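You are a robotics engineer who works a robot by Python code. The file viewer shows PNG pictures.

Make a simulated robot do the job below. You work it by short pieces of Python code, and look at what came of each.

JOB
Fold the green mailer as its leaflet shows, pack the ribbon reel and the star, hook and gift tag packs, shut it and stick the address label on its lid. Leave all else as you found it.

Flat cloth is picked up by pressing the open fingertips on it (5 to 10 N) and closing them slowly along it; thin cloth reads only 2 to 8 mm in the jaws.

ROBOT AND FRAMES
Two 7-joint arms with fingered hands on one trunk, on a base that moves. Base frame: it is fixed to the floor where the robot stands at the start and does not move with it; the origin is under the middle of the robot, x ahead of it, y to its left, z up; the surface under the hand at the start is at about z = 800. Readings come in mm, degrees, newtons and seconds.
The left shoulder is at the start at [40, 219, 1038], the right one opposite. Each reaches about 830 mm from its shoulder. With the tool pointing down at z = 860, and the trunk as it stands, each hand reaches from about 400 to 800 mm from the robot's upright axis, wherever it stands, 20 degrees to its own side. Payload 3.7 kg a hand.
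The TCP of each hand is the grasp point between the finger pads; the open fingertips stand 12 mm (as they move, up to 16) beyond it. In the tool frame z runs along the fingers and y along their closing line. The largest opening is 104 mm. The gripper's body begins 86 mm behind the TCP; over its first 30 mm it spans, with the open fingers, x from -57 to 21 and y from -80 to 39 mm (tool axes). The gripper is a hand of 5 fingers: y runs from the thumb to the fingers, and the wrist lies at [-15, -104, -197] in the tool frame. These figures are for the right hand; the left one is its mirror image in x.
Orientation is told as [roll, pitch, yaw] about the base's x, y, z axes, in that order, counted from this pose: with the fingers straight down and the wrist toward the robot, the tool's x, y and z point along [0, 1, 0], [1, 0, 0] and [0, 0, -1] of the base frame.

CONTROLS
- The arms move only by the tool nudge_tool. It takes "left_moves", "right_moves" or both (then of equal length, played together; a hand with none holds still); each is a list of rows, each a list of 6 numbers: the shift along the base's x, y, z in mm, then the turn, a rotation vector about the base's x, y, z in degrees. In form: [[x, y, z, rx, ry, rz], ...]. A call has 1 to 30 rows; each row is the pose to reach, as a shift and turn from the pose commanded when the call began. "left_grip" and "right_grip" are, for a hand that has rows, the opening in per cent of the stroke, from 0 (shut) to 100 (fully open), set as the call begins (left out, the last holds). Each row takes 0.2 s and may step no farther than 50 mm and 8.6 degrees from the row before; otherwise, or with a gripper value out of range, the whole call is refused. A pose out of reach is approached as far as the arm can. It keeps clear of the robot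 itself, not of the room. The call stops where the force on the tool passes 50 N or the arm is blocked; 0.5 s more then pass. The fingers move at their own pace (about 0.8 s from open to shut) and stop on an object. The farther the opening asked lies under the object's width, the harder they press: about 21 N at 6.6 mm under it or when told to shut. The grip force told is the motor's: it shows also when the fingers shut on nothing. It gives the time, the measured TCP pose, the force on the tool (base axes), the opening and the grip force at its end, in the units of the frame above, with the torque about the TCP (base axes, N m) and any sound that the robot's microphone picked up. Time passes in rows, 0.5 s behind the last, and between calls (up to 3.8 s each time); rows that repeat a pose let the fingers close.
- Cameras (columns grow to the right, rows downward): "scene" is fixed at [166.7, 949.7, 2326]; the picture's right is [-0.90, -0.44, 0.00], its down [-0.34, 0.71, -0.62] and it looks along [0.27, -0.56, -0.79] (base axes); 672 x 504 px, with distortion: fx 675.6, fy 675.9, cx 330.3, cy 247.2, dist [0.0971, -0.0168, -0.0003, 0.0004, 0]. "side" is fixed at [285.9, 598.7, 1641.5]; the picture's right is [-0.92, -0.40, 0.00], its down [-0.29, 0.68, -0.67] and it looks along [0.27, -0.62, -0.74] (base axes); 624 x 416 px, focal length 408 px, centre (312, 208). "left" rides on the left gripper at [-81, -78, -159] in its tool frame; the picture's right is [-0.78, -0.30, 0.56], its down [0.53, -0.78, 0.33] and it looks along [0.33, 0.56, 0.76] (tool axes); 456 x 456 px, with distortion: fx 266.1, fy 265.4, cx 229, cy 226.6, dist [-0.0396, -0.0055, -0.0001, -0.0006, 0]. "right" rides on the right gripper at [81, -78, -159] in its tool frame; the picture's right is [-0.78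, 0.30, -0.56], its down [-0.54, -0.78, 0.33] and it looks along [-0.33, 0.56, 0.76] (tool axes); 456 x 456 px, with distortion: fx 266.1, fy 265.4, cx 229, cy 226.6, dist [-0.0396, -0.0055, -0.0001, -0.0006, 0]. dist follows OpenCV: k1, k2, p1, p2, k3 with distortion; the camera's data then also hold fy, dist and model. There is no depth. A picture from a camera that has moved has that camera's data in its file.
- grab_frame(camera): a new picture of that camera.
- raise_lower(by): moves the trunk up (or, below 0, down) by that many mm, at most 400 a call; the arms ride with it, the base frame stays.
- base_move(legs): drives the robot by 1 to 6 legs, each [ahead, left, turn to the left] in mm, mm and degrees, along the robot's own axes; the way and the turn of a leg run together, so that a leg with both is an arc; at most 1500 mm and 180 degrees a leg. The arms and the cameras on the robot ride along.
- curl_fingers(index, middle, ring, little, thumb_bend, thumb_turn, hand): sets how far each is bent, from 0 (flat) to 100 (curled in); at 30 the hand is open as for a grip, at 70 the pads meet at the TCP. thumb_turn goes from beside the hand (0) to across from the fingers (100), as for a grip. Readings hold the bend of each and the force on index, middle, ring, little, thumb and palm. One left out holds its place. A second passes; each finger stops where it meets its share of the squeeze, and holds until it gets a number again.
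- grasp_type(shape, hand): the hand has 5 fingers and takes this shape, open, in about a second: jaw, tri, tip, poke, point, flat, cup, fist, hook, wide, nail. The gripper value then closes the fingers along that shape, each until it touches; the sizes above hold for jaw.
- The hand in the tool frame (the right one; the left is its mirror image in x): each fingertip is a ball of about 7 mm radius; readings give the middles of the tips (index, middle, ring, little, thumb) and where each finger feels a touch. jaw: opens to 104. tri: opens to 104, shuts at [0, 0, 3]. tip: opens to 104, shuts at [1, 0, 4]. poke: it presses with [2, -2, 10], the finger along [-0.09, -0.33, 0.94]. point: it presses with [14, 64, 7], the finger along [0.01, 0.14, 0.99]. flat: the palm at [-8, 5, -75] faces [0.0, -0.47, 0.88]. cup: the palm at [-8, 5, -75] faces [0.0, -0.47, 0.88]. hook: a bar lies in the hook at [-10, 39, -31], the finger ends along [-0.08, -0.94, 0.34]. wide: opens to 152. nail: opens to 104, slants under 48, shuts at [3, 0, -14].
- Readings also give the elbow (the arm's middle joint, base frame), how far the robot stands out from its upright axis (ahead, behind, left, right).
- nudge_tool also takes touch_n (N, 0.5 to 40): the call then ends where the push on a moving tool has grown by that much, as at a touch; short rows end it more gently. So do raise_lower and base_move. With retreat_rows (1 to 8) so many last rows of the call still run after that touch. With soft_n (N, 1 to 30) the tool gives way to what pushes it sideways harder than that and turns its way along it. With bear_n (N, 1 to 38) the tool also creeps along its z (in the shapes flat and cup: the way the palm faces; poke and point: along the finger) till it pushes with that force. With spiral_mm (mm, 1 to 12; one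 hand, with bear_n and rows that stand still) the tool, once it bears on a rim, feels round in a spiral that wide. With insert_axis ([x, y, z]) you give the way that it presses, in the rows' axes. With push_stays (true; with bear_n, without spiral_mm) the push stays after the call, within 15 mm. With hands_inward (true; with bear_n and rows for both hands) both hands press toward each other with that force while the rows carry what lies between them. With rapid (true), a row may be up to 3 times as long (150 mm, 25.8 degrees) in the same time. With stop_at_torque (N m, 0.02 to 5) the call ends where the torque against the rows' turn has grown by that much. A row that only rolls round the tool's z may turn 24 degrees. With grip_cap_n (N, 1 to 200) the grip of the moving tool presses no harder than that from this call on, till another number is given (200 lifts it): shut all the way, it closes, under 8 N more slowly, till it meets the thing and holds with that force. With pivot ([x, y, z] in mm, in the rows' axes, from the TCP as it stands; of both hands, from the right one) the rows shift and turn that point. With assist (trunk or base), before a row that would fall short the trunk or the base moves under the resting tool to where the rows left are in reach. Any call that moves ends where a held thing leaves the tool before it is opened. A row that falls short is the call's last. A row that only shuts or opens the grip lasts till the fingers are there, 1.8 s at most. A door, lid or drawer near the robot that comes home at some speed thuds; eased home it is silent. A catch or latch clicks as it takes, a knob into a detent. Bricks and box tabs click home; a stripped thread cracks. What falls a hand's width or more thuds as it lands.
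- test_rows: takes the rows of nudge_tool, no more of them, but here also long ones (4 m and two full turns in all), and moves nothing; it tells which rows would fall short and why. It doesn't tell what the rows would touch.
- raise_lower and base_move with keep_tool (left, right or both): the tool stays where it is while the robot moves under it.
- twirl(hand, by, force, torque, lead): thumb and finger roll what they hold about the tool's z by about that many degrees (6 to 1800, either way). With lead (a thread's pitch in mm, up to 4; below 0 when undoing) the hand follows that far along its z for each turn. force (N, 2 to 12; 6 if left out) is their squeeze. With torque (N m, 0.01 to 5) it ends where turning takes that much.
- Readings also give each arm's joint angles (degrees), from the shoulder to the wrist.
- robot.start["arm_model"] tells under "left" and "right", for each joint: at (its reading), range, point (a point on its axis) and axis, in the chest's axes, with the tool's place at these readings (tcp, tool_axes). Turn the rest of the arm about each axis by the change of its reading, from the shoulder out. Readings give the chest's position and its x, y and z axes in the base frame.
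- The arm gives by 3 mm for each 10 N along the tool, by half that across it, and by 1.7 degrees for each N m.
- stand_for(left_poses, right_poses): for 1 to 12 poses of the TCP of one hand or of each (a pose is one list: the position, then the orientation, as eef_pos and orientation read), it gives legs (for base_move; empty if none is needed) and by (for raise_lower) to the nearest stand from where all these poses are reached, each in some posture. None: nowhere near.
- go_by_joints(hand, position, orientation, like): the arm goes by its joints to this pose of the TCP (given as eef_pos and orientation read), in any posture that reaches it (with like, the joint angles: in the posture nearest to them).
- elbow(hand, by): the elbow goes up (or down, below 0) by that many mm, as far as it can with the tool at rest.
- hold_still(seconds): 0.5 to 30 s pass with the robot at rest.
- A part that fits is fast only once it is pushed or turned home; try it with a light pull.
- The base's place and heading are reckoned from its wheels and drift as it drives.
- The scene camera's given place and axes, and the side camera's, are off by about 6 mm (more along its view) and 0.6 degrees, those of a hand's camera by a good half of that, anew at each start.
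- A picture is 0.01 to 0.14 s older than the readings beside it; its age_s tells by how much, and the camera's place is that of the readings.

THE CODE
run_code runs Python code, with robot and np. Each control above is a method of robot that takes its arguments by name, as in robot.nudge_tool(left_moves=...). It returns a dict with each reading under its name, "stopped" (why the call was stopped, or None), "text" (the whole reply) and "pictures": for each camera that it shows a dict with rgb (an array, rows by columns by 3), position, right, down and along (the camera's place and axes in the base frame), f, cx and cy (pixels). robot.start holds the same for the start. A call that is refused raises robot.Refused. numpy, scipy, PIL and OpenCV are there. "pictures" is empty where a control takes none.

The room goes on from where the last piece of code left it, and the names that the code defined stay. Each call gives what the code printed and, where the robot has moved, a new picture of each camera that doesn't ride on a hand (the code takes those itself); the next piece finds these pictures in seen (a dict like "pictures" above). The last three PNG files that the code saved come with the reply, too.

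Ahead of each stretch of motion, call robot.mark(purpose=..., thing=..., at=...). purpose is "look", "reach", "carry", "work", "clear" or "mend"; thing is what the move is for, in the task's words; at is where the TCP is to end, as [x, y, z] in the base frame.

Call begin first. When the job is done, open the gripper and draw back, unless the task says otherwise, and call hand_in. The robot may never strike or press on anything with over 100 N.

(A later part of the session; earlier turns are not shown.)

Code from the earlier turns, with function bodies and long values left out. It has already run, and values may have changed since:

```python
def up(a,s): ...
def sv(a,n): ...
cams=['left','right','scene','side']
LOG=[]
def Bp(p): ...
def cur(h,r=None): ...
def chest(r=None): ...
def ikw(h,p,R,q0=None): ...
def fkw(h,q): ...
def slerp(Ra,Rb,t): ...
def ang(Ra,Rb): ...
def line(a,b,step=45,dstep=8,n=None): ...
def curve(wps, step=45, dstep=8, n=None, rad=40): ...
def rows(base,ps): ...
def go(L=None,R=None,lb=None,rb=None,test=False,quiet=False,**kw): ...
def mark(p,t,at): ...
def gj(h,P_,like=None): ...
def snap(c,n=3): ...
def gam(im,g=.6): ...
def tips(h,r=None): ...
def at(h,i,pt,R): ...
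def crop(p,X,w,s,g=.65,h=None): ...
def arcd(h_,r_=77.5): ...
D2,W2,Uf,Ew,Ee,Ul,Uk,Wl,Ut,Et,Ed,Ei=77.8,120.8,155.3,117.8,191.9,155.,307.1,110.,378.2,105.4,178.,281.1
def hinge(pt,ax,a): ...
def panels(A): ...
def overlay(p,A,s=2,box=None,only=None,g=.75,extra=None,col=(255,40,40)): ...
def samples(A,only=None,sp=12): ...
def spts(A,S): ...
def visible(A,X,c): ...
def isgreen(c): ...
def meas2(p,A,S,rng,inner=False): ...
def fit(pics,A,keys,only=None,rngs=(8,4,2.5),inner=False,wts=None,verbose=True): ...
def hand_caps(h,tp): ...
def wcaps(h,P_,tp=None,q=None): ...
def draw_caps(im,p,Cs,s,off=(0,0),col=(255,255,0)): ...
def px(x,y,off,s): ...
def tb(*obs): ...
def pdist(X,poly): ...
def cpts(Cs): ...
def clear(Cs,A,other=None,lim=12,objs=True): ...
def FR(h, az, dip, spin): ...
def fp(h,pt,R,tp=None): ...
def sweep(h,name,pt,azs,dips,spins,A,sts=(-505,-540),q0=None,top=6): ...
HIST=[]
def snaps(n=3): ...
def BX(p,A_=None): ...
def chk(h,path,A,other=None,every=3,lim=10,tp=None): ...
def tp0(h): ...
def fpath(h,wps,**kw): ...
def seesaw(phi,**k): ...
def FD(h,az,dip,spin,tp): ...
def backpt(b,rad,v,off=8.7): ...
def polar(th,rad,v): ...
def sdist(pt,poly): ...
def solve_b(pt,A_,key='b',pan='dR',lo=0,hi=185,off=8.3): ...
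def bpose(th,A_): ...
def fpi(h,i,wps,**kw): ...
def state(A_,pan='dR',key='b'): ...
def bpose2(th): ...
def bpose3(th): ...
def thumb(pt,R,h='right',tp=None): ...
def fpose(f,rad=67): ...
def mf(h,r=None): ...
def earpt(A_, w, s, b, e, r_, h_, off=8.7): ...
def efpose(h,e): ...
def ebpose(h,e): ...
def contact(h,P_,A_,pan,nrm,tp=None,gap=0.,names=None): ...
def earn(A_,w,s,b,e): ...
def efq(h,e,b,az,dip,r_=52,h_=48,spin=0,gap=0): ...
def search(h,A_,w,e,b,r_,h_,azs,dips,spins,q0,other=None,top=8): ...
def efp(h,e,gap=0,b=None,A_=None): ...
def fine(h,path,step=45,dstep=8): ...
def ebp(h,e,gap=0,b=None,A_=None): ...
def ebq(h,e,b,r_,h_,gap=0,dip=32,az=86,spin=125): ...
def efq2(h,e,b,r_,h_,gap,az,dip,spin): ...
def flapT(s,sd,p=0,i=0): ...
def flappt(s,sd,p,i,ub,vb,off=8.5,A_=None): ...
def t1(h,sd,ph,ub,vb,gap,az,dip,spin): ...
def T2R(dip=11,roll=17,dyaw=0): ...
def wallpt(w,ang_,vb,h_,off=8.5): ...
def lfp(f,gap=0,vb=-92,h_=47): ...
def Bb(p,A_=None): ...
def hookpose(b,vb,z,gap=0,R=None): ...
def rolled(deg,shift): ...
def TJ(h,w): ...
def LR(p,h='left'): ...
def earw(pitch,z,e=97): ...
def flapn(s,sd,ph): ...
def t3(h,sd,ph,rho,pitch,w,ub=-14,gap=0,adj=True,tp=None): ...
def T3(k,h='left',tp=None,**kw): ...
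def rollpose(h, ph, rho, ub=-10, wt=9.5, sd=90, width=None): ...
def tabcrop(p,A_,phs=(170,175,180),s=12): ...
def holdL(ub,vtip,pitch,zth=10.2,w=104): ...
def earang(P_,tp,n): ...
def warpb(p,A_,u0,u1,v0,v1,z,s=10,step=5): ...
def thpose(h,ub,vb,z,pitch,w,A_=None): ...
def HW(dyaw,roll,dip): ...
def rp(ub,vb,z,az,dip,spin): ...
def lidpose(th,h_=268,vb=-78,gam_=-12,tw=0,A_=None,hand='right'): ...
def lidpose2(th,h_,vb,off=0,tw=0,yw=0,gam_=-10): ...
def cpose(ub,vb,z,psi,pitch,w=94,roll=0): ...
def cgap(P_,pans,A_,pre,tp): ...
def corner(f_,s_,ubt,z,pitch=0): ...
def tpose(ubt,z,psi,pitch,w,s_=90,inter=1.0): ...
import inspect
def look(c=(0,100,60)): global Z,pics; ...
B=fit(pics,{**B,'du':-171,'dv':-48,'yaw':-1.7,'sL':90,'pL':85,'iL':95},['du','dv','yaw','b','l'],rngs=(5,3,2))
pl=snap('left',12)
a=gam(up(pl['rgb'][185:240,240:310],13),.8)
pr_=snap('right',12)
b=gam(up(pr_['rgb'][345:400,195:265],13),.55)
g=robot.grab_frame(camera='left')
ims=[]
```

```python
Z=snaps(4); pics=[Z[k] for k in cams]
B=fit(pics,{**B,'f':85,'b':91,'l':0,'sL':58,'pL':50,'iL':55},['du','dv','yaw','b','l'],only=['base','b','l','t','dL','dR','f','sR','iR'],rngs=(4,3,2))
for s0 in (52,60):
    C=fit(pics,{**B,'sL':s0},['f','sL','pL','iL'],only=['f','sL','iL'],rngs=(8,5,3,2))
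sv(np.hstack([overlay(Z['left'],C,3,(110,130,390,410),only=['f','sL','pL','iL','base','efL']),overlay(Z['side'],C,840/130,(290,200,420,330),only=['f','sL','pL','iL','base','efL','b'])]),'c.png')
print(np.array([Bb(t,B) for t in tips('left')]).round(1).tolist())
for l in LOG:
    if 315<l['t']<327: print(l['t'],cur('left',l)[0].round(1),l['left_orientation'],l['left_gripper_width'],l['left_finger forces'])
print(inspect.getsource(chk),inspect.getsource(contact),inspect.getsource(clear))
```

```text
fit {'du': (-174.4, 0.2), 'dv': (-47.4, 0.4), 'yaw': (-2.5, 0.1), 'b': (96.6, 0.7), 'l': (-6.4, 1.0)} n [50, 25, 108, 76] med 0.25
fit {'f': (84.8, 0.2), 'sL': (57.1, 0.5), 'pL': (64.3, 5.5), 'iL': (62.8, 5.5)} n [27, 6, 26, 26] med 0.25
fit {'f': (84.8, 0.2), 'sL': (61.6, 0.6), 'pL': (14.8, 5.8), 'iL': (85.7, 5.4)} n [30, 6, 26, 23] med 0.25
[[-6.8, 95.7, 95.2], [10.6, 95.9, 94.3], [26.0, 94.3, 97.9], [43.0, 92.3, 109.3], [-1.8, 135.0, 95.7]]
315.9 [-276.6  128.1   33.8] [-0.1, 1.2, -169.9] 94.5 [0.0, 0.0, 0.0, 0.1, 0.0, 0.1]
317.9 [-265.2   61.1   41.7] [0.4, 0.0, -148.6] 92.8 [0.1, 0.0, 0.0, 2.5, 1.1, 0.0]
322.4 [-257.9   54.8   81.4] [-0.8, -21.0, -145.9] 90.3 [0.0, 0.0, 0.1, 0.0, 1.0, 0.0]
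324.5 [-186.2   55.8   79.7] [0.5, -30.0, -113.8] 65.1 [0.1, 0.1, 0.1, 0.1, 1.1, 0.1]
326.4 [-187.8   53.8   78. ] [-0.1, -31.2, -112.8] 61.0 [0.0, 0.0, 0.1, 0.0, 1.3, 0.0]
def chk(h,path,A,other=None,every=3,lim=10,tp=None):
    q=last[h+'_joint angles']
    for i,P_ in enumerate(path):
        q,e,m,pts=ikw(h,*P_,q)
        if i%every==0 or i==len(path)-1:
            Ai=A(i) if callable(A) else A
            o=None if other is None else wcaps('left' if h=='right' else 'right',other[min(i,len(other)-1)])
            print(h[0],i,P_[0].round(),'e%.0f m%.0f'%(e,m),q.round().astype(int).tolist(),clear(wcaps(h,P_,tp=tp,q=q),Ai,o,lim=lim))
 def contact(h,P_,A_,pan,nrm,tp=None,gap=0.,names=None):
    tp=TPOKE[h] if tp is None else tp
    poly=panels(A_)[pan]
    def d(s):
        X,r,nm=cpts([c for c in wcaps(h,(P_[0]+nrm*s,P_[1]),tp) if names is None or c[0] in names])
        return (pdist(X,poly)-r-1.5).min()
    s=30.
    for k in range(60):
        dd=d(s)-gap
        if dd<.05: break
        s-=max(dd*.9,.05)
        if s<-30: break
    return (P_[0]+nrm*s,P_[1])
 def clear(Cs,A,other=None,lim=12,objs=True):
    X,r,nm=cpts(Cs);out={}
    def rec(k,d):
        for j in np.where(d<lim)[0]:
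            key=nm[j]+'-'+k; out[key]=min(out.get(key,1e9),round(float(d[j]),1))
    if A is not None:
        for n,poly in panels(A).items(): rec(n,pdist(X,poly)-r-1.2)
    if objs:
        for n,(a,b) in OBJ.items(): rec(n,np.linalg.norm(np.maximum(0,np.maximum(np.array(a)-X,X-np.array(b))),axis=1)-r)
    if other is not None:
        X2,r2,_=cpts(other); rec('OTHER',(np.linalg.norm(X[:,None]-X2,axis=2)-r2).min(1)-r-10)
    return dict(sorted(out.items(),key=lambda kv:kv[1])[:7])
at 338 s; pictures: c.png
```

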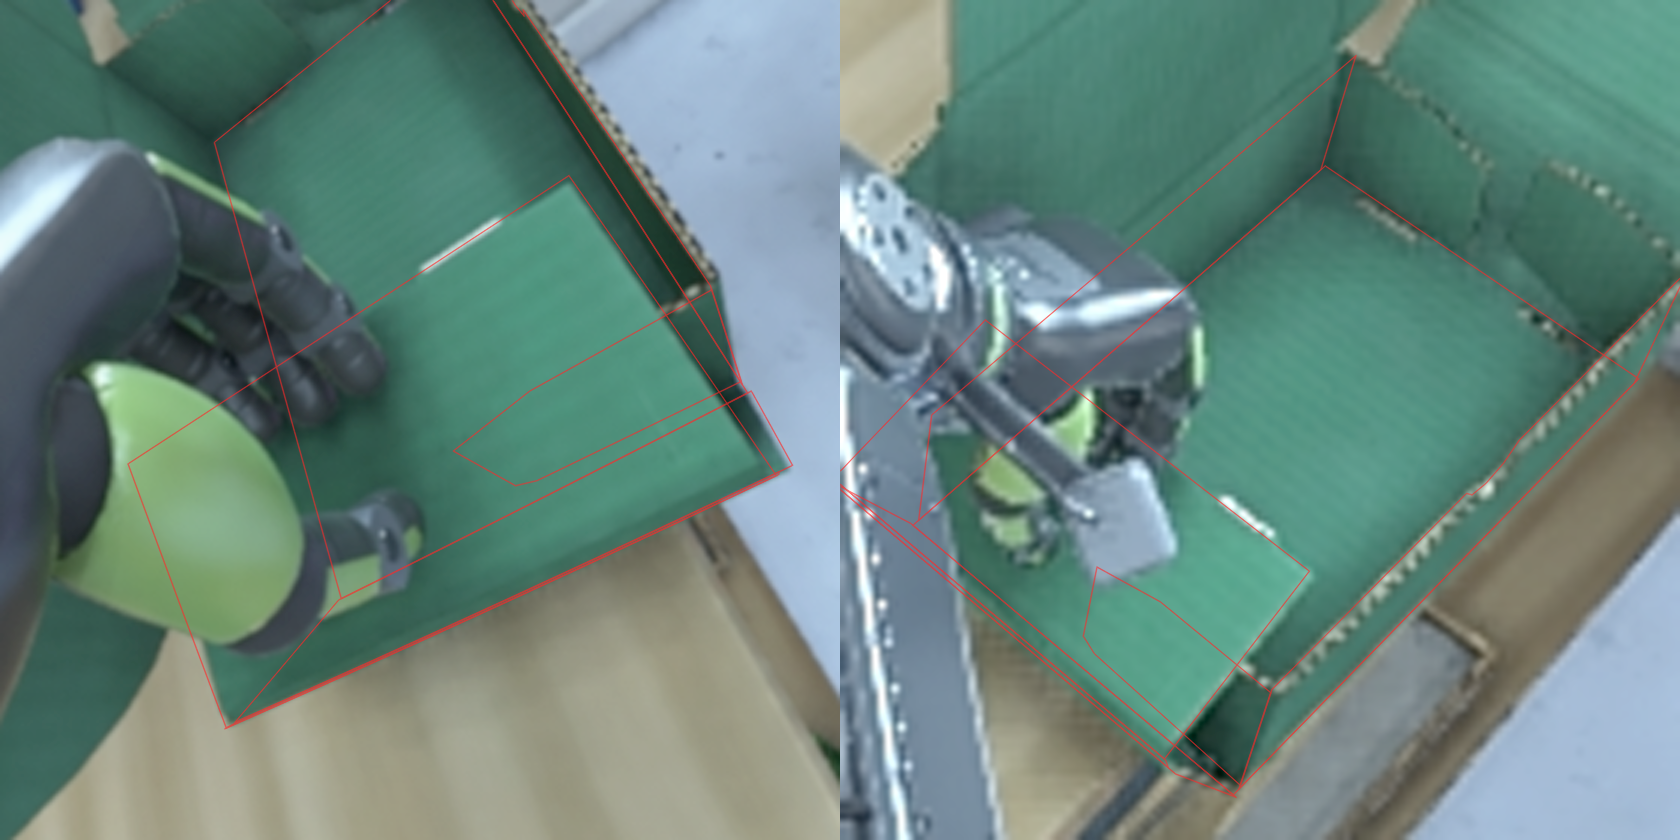

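```python
A={**B,'dv':-50.2,'b':91,'l':0,'f':85,'sL':59,'pL':52,'iL':52}
def thon(h,s,r,pitch,ub=-12,off=8.0,w=61):
    c,sn=np.cos(np.radians(s)),np.sin(np.radians(s))
    return thpose(h,ub,W2+r*c+off*sn,1.5+r*sn-off*c,pitch,w)
w1=thpose('left',-8,172,98,25,61); w2=thpose('left',-12,179,66,42,61); w3=thon('left',59,58,44,off=12)
P1=curve([cur('left'),w1,w2,w3],step=22,dstep=6,rad=18)
P2=fine('left',[w3],99,99)[:0]+[thon('left',s,58,p_) for s,p_ in[(62,43),(67,41),(72,39),(77,37),(82,35),(86,33),(89,32),(90,31)]]
W=[rollpose('left',ph,rho,width=61,wt=8.5,ub=-6)[0] for ph,rho in[(102,53),(106,54.5),(110,56),(114,57.5),(118,59)]]
tp=TJ('left',61)
chk('left',P1,A,[cur('right')],every=1,lim=8,tp=tp)
for k,s in zip(P2,(62,67,72,77,82,86,89,90)):
    print(k[0].round(),clear(wcaps('left',k,tp=tp),{**A,'sL':s,'pL':48,'iL':48},lim=6))
print([w[0].round() for w in W])
print(go(L=P1+P2+W,test=True))
```

```text
l 0 [-172.   72.  103.] e0 m34 [72, 38, -60, 78, 107, -81, -56] {'m3-iL': -5.9, 'i3-iL': -5.3, 'r3-iL': -1.9}
l 1 [-173.   78.  108.] e0 m33 [68, 38, -53, 77, 109, -82, -59] {'m3-iL': 3.8, 'i3-iL': 4.4, 'r3-iL': 7.6}
l 2 [-175.   83.  112.] e0 m32 [63, 38, -47, 77, 111, -83, -61] {}
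l 3 [-176.   88.  114.] e0 m31 [58, 38, -40, 75, 113, -84, -64] {}
l 4 [-177.   93.  112.] e0 m29 [54, 36, -33, 73, 114, -86, -67] {}
l 5 [-178.   98.  105.] e0 m27 [49, 35, -27, 71, 116, -88, -71] {}
l 6 [-180.  100.   93.] e0 m25 [45, 32, -22, 68, 117, -90, -75] {'t3-sL': 6.7, 't3-pL': 6.7}
l 7 [-180.   87.   76.] e0 m25 [43, 29, -20, 66, 116, -90, -77] {'m3-iL': -3.1, 'i3-iL': -2.6, 'r3-iL': 0.9, 't3-sL': 3.6}
[-181.   81.   79.] {'i3-iL': -8.0, 'm3-iL': -7.9, 'r3-iL': -4.4, 't3-sL': -0.4, 't3-pL': 5.1}
[-181.   75.   81.] {'m3-iL': -4.8, 'i3-iL': -4.3, 'r3-iL': -0.7, 't3-sL': -0.4, 't3-pL': 6.0}
[-181.   70.   83.] {'m3-iL': -1.2, 'i3-iL': -0.6, 't3-sL': -0.4, 'r3-iL': 2.9}
[-181.   64.   84.] {'t3-sL': -0.4, 'm3-iL': 2.4, 'i3-iL': 2.9}
[-182.   59.   84.] {'t3-sL': -0.4, 'm3-iL': 5.9}
[-182.   54.   84.] {'t3-sL': -0.4}
[-182.   50.   84.] {'t3-sL': -0.4, 't3-efL': 3.6}
[-182.   49.   84.] {'t3-sL': -0.4, 't3-efL': 2.6}
[array([-187.,   47.,   68.]), array([-187.,   47.,   65.]), array([-187.,   46.,   62.]), array([-187.,   46.,   58.]), array([-187.,   45.,   53.])]
every row is in reach
left fingertips at the last pose, as now bent (base frame): [[417.0, 115.0, 857.0], [433.0, 109.0, 856.0], [448.0, 103.0, 859.0], [464.0, 100.0, 872.0], [436.0, 148.0, 844.0]]
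at 338 s; pictures: scene, side
```

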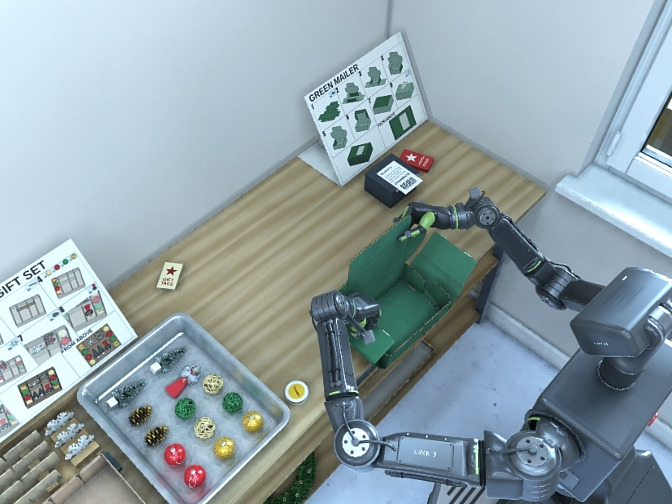

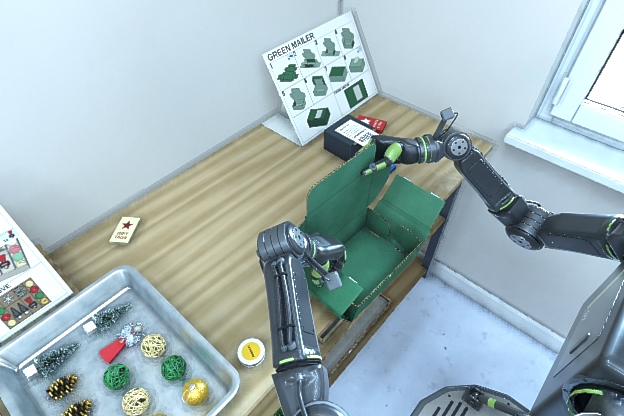

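```python
mark('mend','left wall of the mailer that sprang open',W[-1][0])
P3=line(P2[-1],W[0],n=3)+W[1:]
r=go(L=P1+P2+P3,left_grip=59)
look()
```

```text
t 343.2 stopped: None
 l: p [-188.5   45.5   52.8] ypr [-92.5  19.5   0. ] F [-0.7  1.4  0.6] T [ 0.04  0.   -0.04] jaw w 61.4 ff [0.2, 0.2, 0.1, 0.0, 1.2, 0.0] q [64, 41, -64, 80, 120, -67, -67]
 r: p [-104.6 -120.2  240.2] ypr [-2.7  3.1 80. ] F [ 1.5 -0.4  6.4] T [-0.05 -0.21  0.09] jaw w 0.0 ff [7.5, 6.0, 3.5, 3.5, 19.1, 0.4] q [40, 20, -13, 97, 70, -55, 54]
  | left joints allow a turn about the tool's z of: [120.0, -210.0]
[[-24.4, 57.7, 61.3], [-7.8, 58.3, 61.7], [8.9, 58.9, 64.6], [23.5, 60.1, 77.9], [-18.6, 129.8, 37.1]]
at 343 s; pictures: scene, side, b.png, a.png
```

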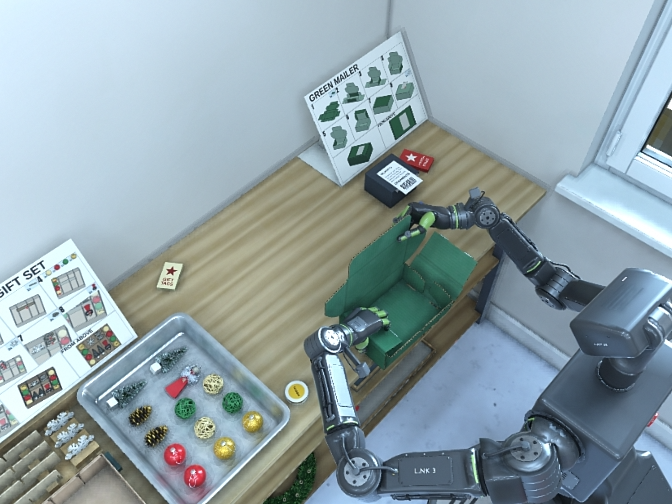

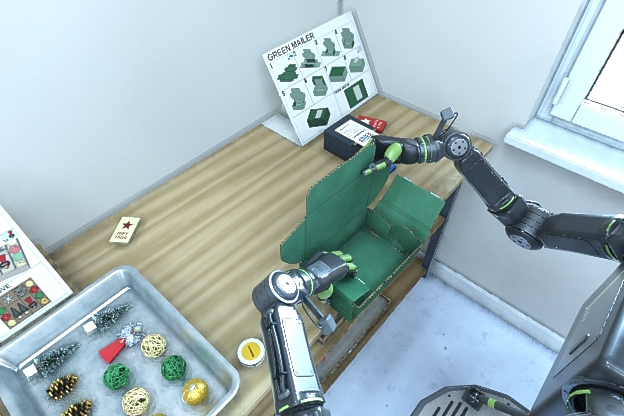

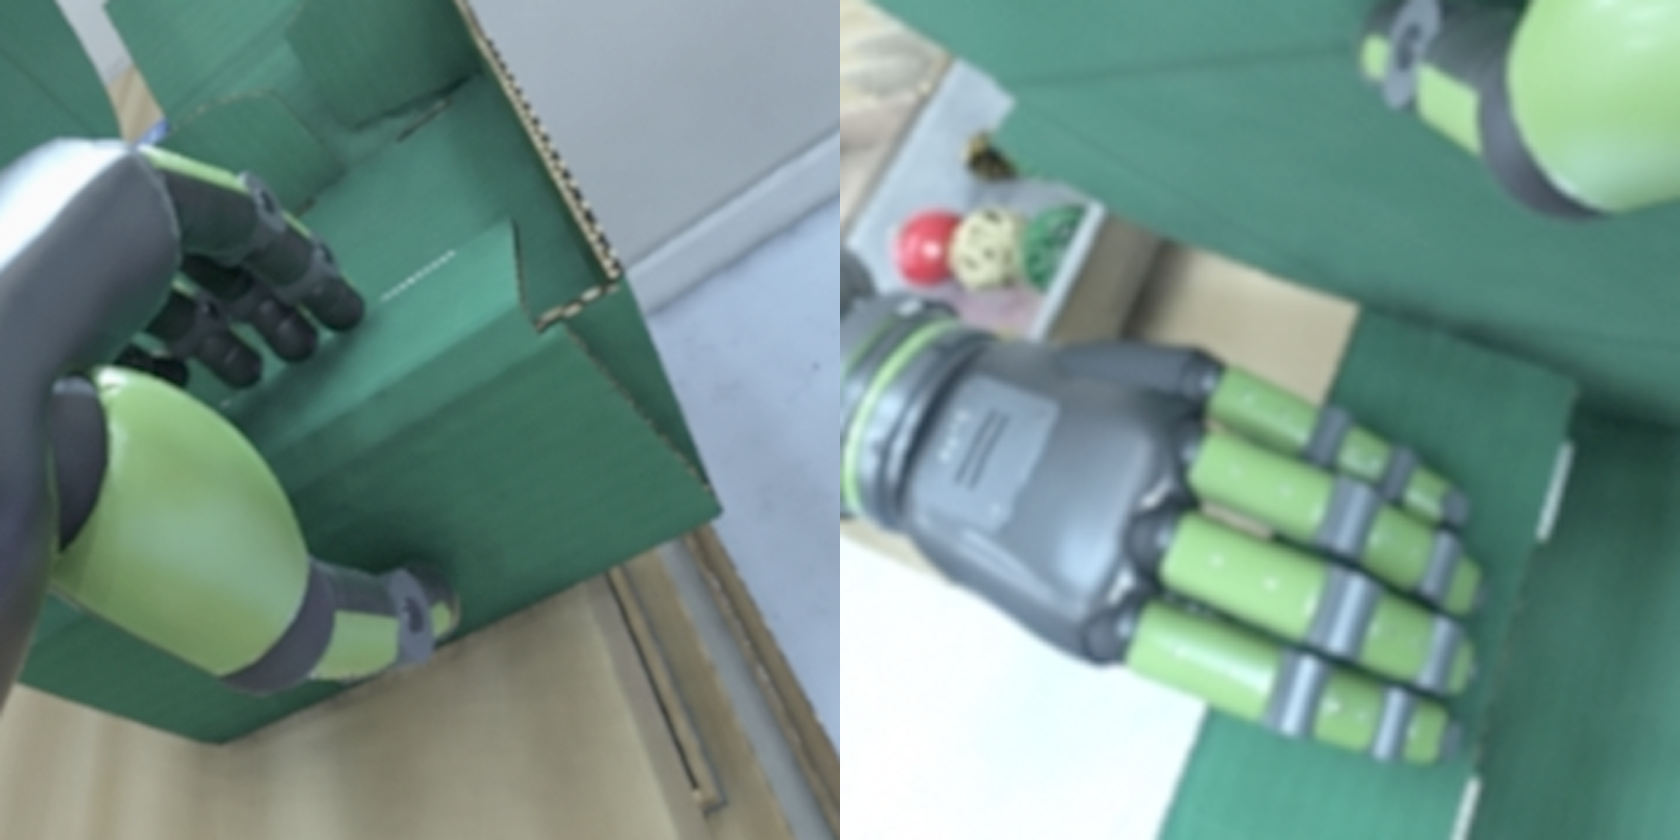

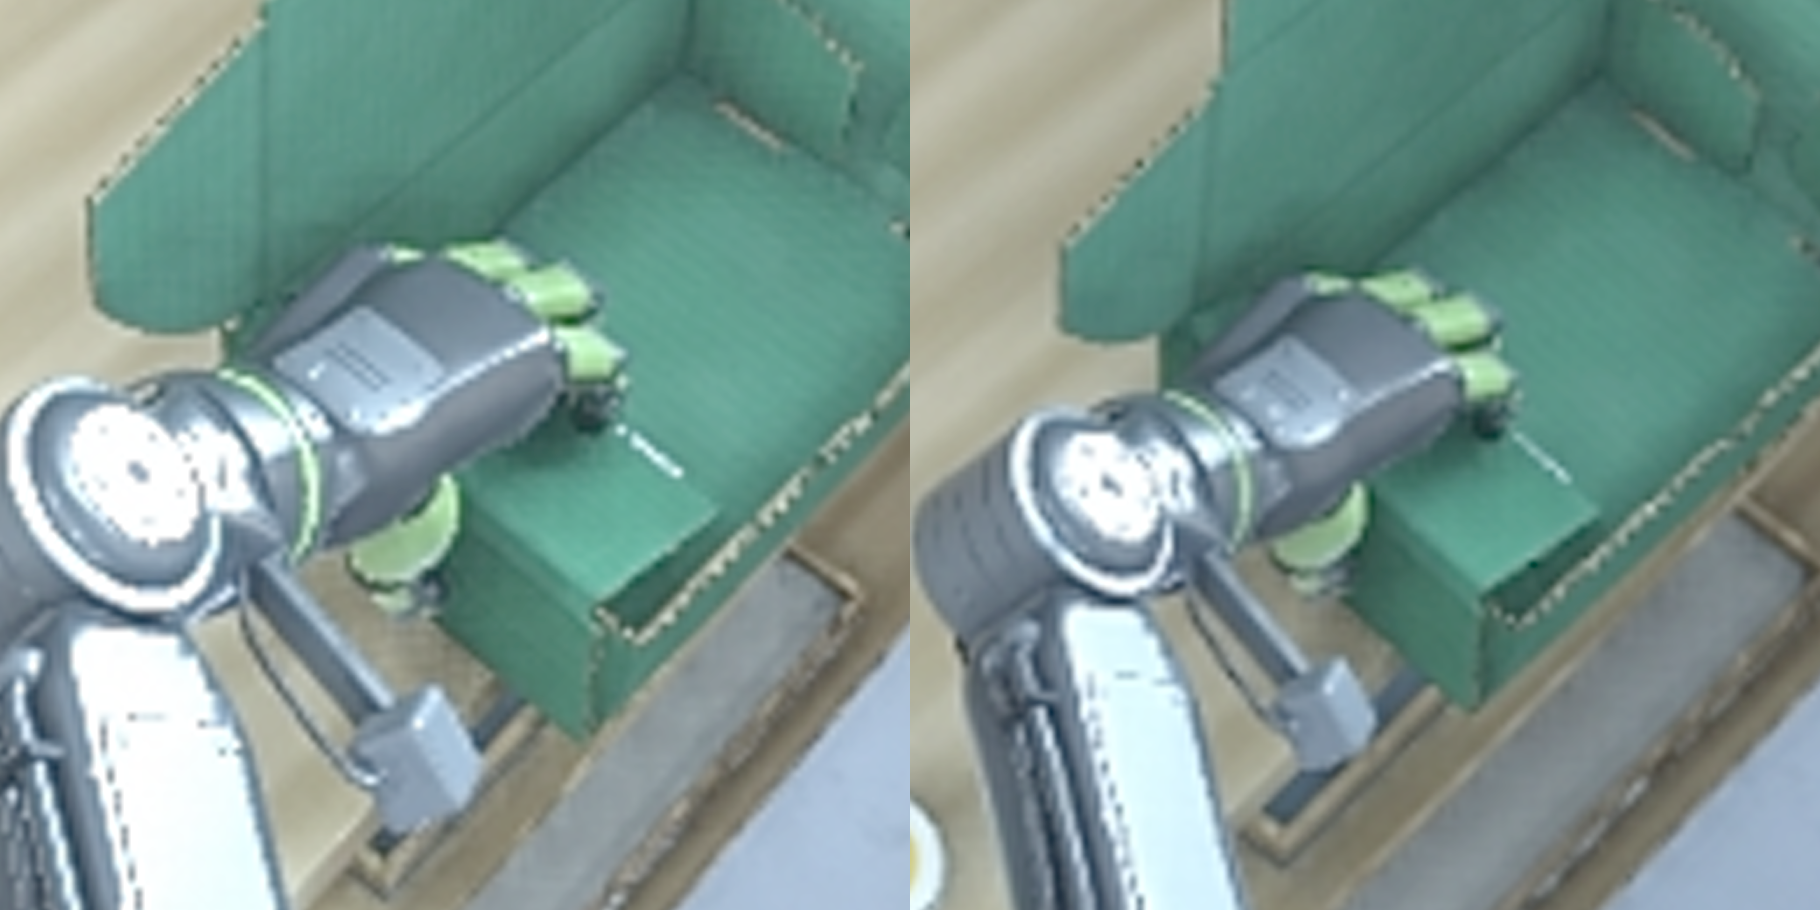

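```python
Z=snaps(5); pics=[Z[k] for k in cams]
B=fit(pics,{**B,'f':81,'b':91,'l':0,'sL':90,'pL':55,'iL':62},['du','dv','yaw','b','l'],only=['base','b','l','t','dL','dR','sL','sR','iR'],rngs=(4,3,2))
C=fit(pics,B,['f','sL'],only=['f','sL'],rngs=(4,3,2))
sv(np.hstack([overlay(Z['left'],C,3,(110,130,390,410),only=['f','sL','pL','iL','base','efL','efR','ebR']),overlay(Z['side'],C,840/150,(290,180,440,330),only=['f','sL','pL','iL','base','efL','b','efR','ebR'])]),'c.png')
sv(np.hstack([gam(up(Z['left']['rgb'][190:280,250:340],10),.7),gam(up(HIST[87][1]['left']['rgb'][190:280,240:330],10),.7)]),'a.png')
```

```text
fit {'du': (-174.4, 0.3), 'dv': (-47.1, 0.3), 'yaw': (-2.7, 0.1), 'b': (94.5, 0.6), 'l': (-3.9, 0.8)} n [50, 28, 88, 85] med 0.47
fit {'f': (81.5, 0.3), 'sL': (89.2, 0.7)} n [34, 0, 23, 21] med 0.38
at 343 s; pictures: c.png, a.png
```

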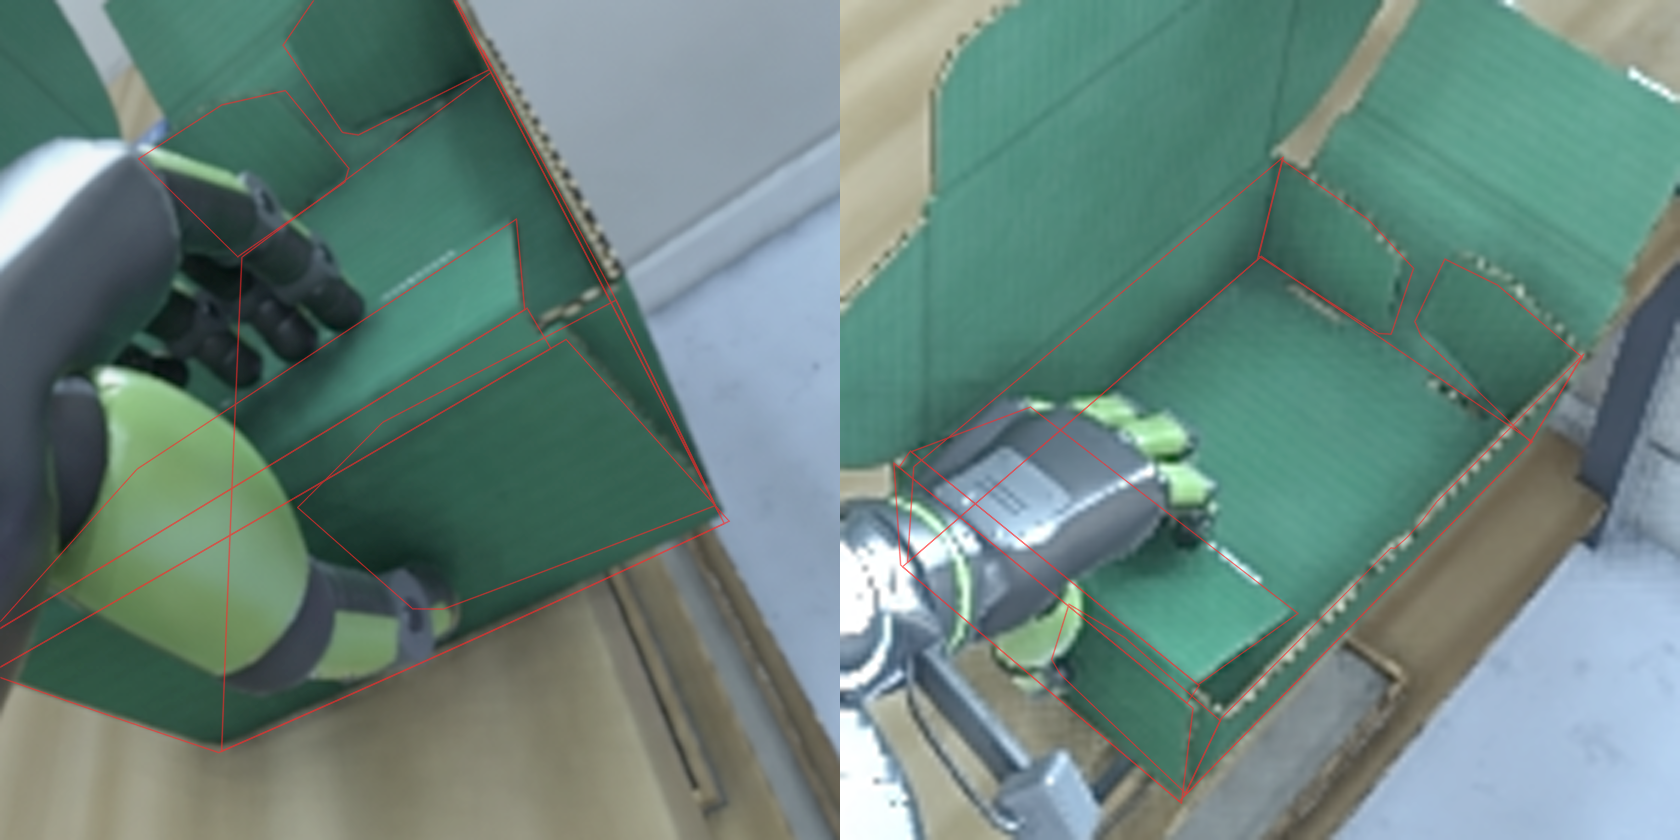

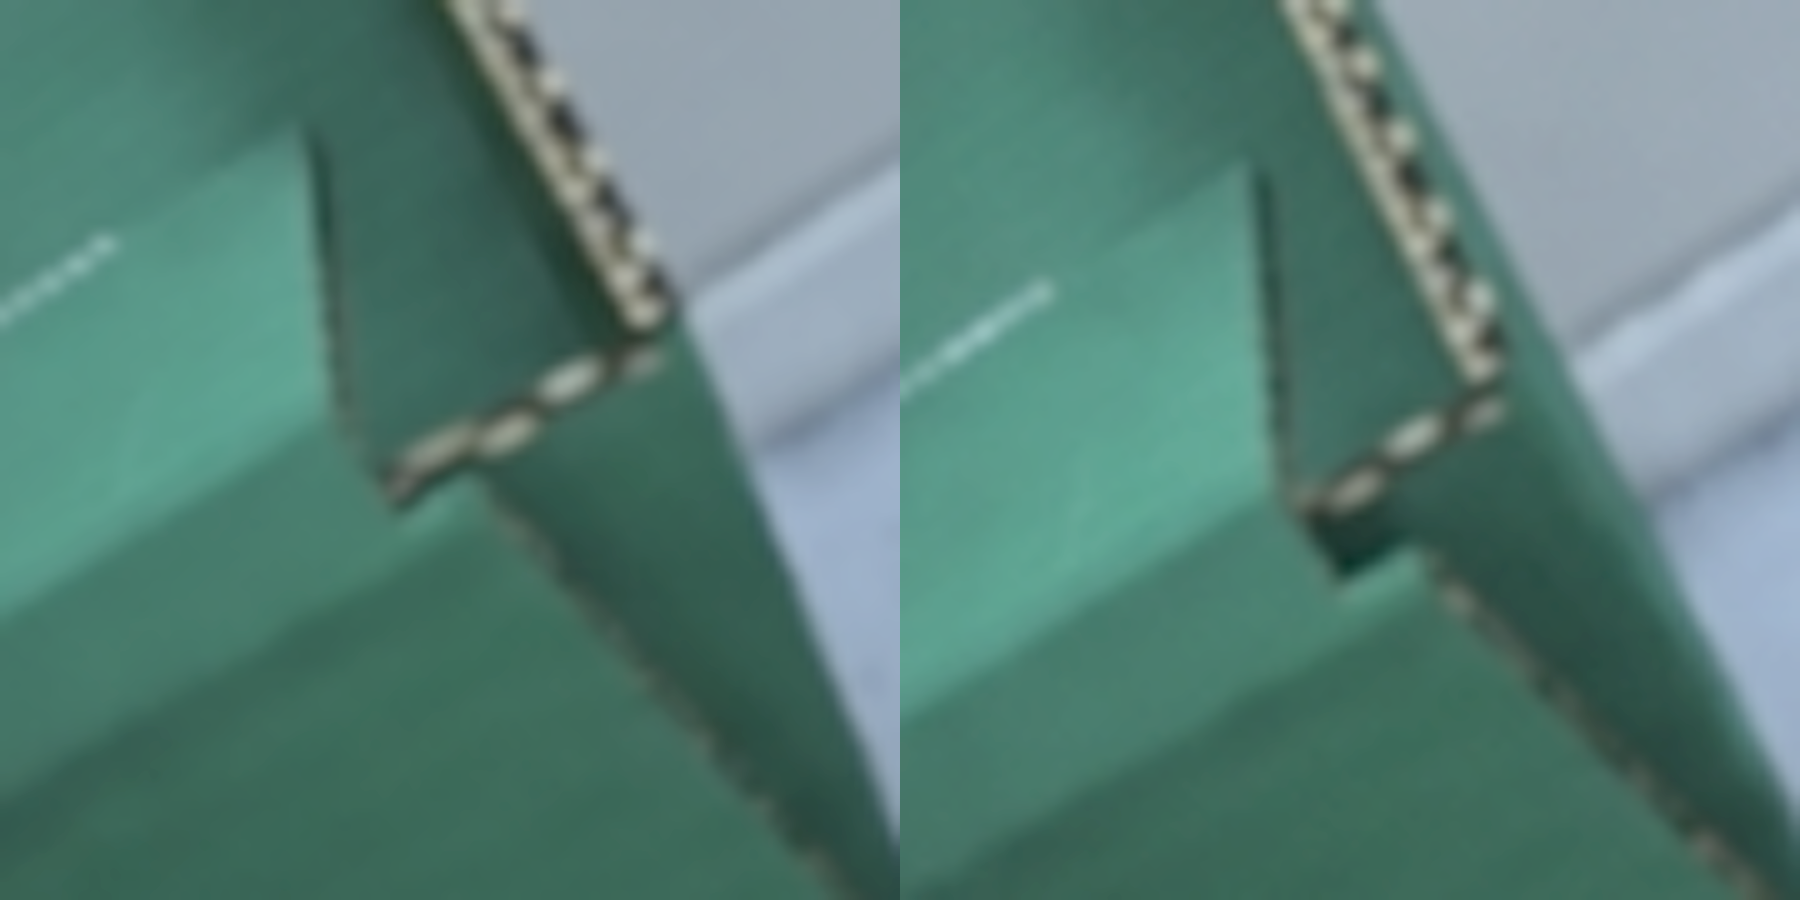

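```python
A={**B,'dv':-49.6,'b':91,'l':0}
mark('work','left inner wall of the mailer',rollpose('left',152,56,wt=10.5,ub=-2)[0][0])
for ph,rho,n,ub in[(135,58,3,-4),(152,56,3,-2)]:
    w=rollpose('left',ph,rho,wt=11,ub=ub)
    r=go(L=line(cur('left'),w[0],n=n),left_grip=(w[1]+2)/1.04)
    if r['stopped']: break
look()
B=fit(pics,{**B,'f':82,'pL':70,'iL':82},['du','dv','yaw','b','l'],only=['base','b','l','t','dL','dR','sL','sR','iR'],rngs=(4,3,2))
C=fit(pics,B,['f','sL'],only=['f','sL'],rngs=(4,3,2))
```

```text
t 344.3 stopped: None
 l: p [-184.    51.1   47.2] ypr [-92.8  12.6  -0.1] F [-3.6  1.4  5.2] T [-0.11  0.01 -0.04] jaw w 44.7 ff [3.1, 0.5, 1.1, 0.1, 2.6, 0.1] q [67, 40, -67, 80, 115, -69, -64]
 r: p [-106.1 -121.3  240.2] ypr [-2.6  3.2 80. ] F [ 1.8 -2.   6.1] T [-0.06 -0.27  0.08] jaw w 0.0 ff [7.4, 5.9, 3.8, 4.1, 19.7, 0.3] q [40, 20, -13, 97, 70, -55, 54]
  | left joints allow a turn about the tool's z of: [120.0, -210.0]
t 345.4 stopped: None
 l: p [-182.4   51.5   41.3] ypr [-92.9   9.3   0.8] F [-2.8 -4.1 17. ] T [-0.41  0.01 -0.06] jaw w 43.4 ff [9.1, 4.3, 1.1, 0.0, 2.5, 0.0] q [70, 40, -70, 80, 113, -68, -62]
 r: p [-106.6 -121.5  239.8] ypr [-2.5  3.3 80. ] F [1.3 0.3 4.8] T [-0.06 -0.31  0.14] jaw w 0.0 ff [6.8, 5.7, 3.8, 5.2, 19.4, 0.4] q [41, 20, -13, 97, 70, -55, 54]
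  | left joints allow a turn about the tool's z of: [120.0, -210.0]
[[-18.7, 71.3, 42.6], [-2.6, 69.8, 43.0], [14.3, 71.4, 46.8], [29.1, 75.9, 58.7], [-12.6, 125.6, 36.0]]
fit {'du': (-174.5, 0.3), 'dv': (-48.3, 0.3), 'yaw': (-2.5, 0.1), 'b': (96.3, 0.6), 'l': (-6.6, 0.9)} n [41, 32, 92, 74] med 0.38
fit {'f': (82.2, 0.2), 'sL': (89.5, 0.8)} n [30, 4, 26, 20] med 0.25
at 345 s; pictures: scene, side, b.png, a.png
```

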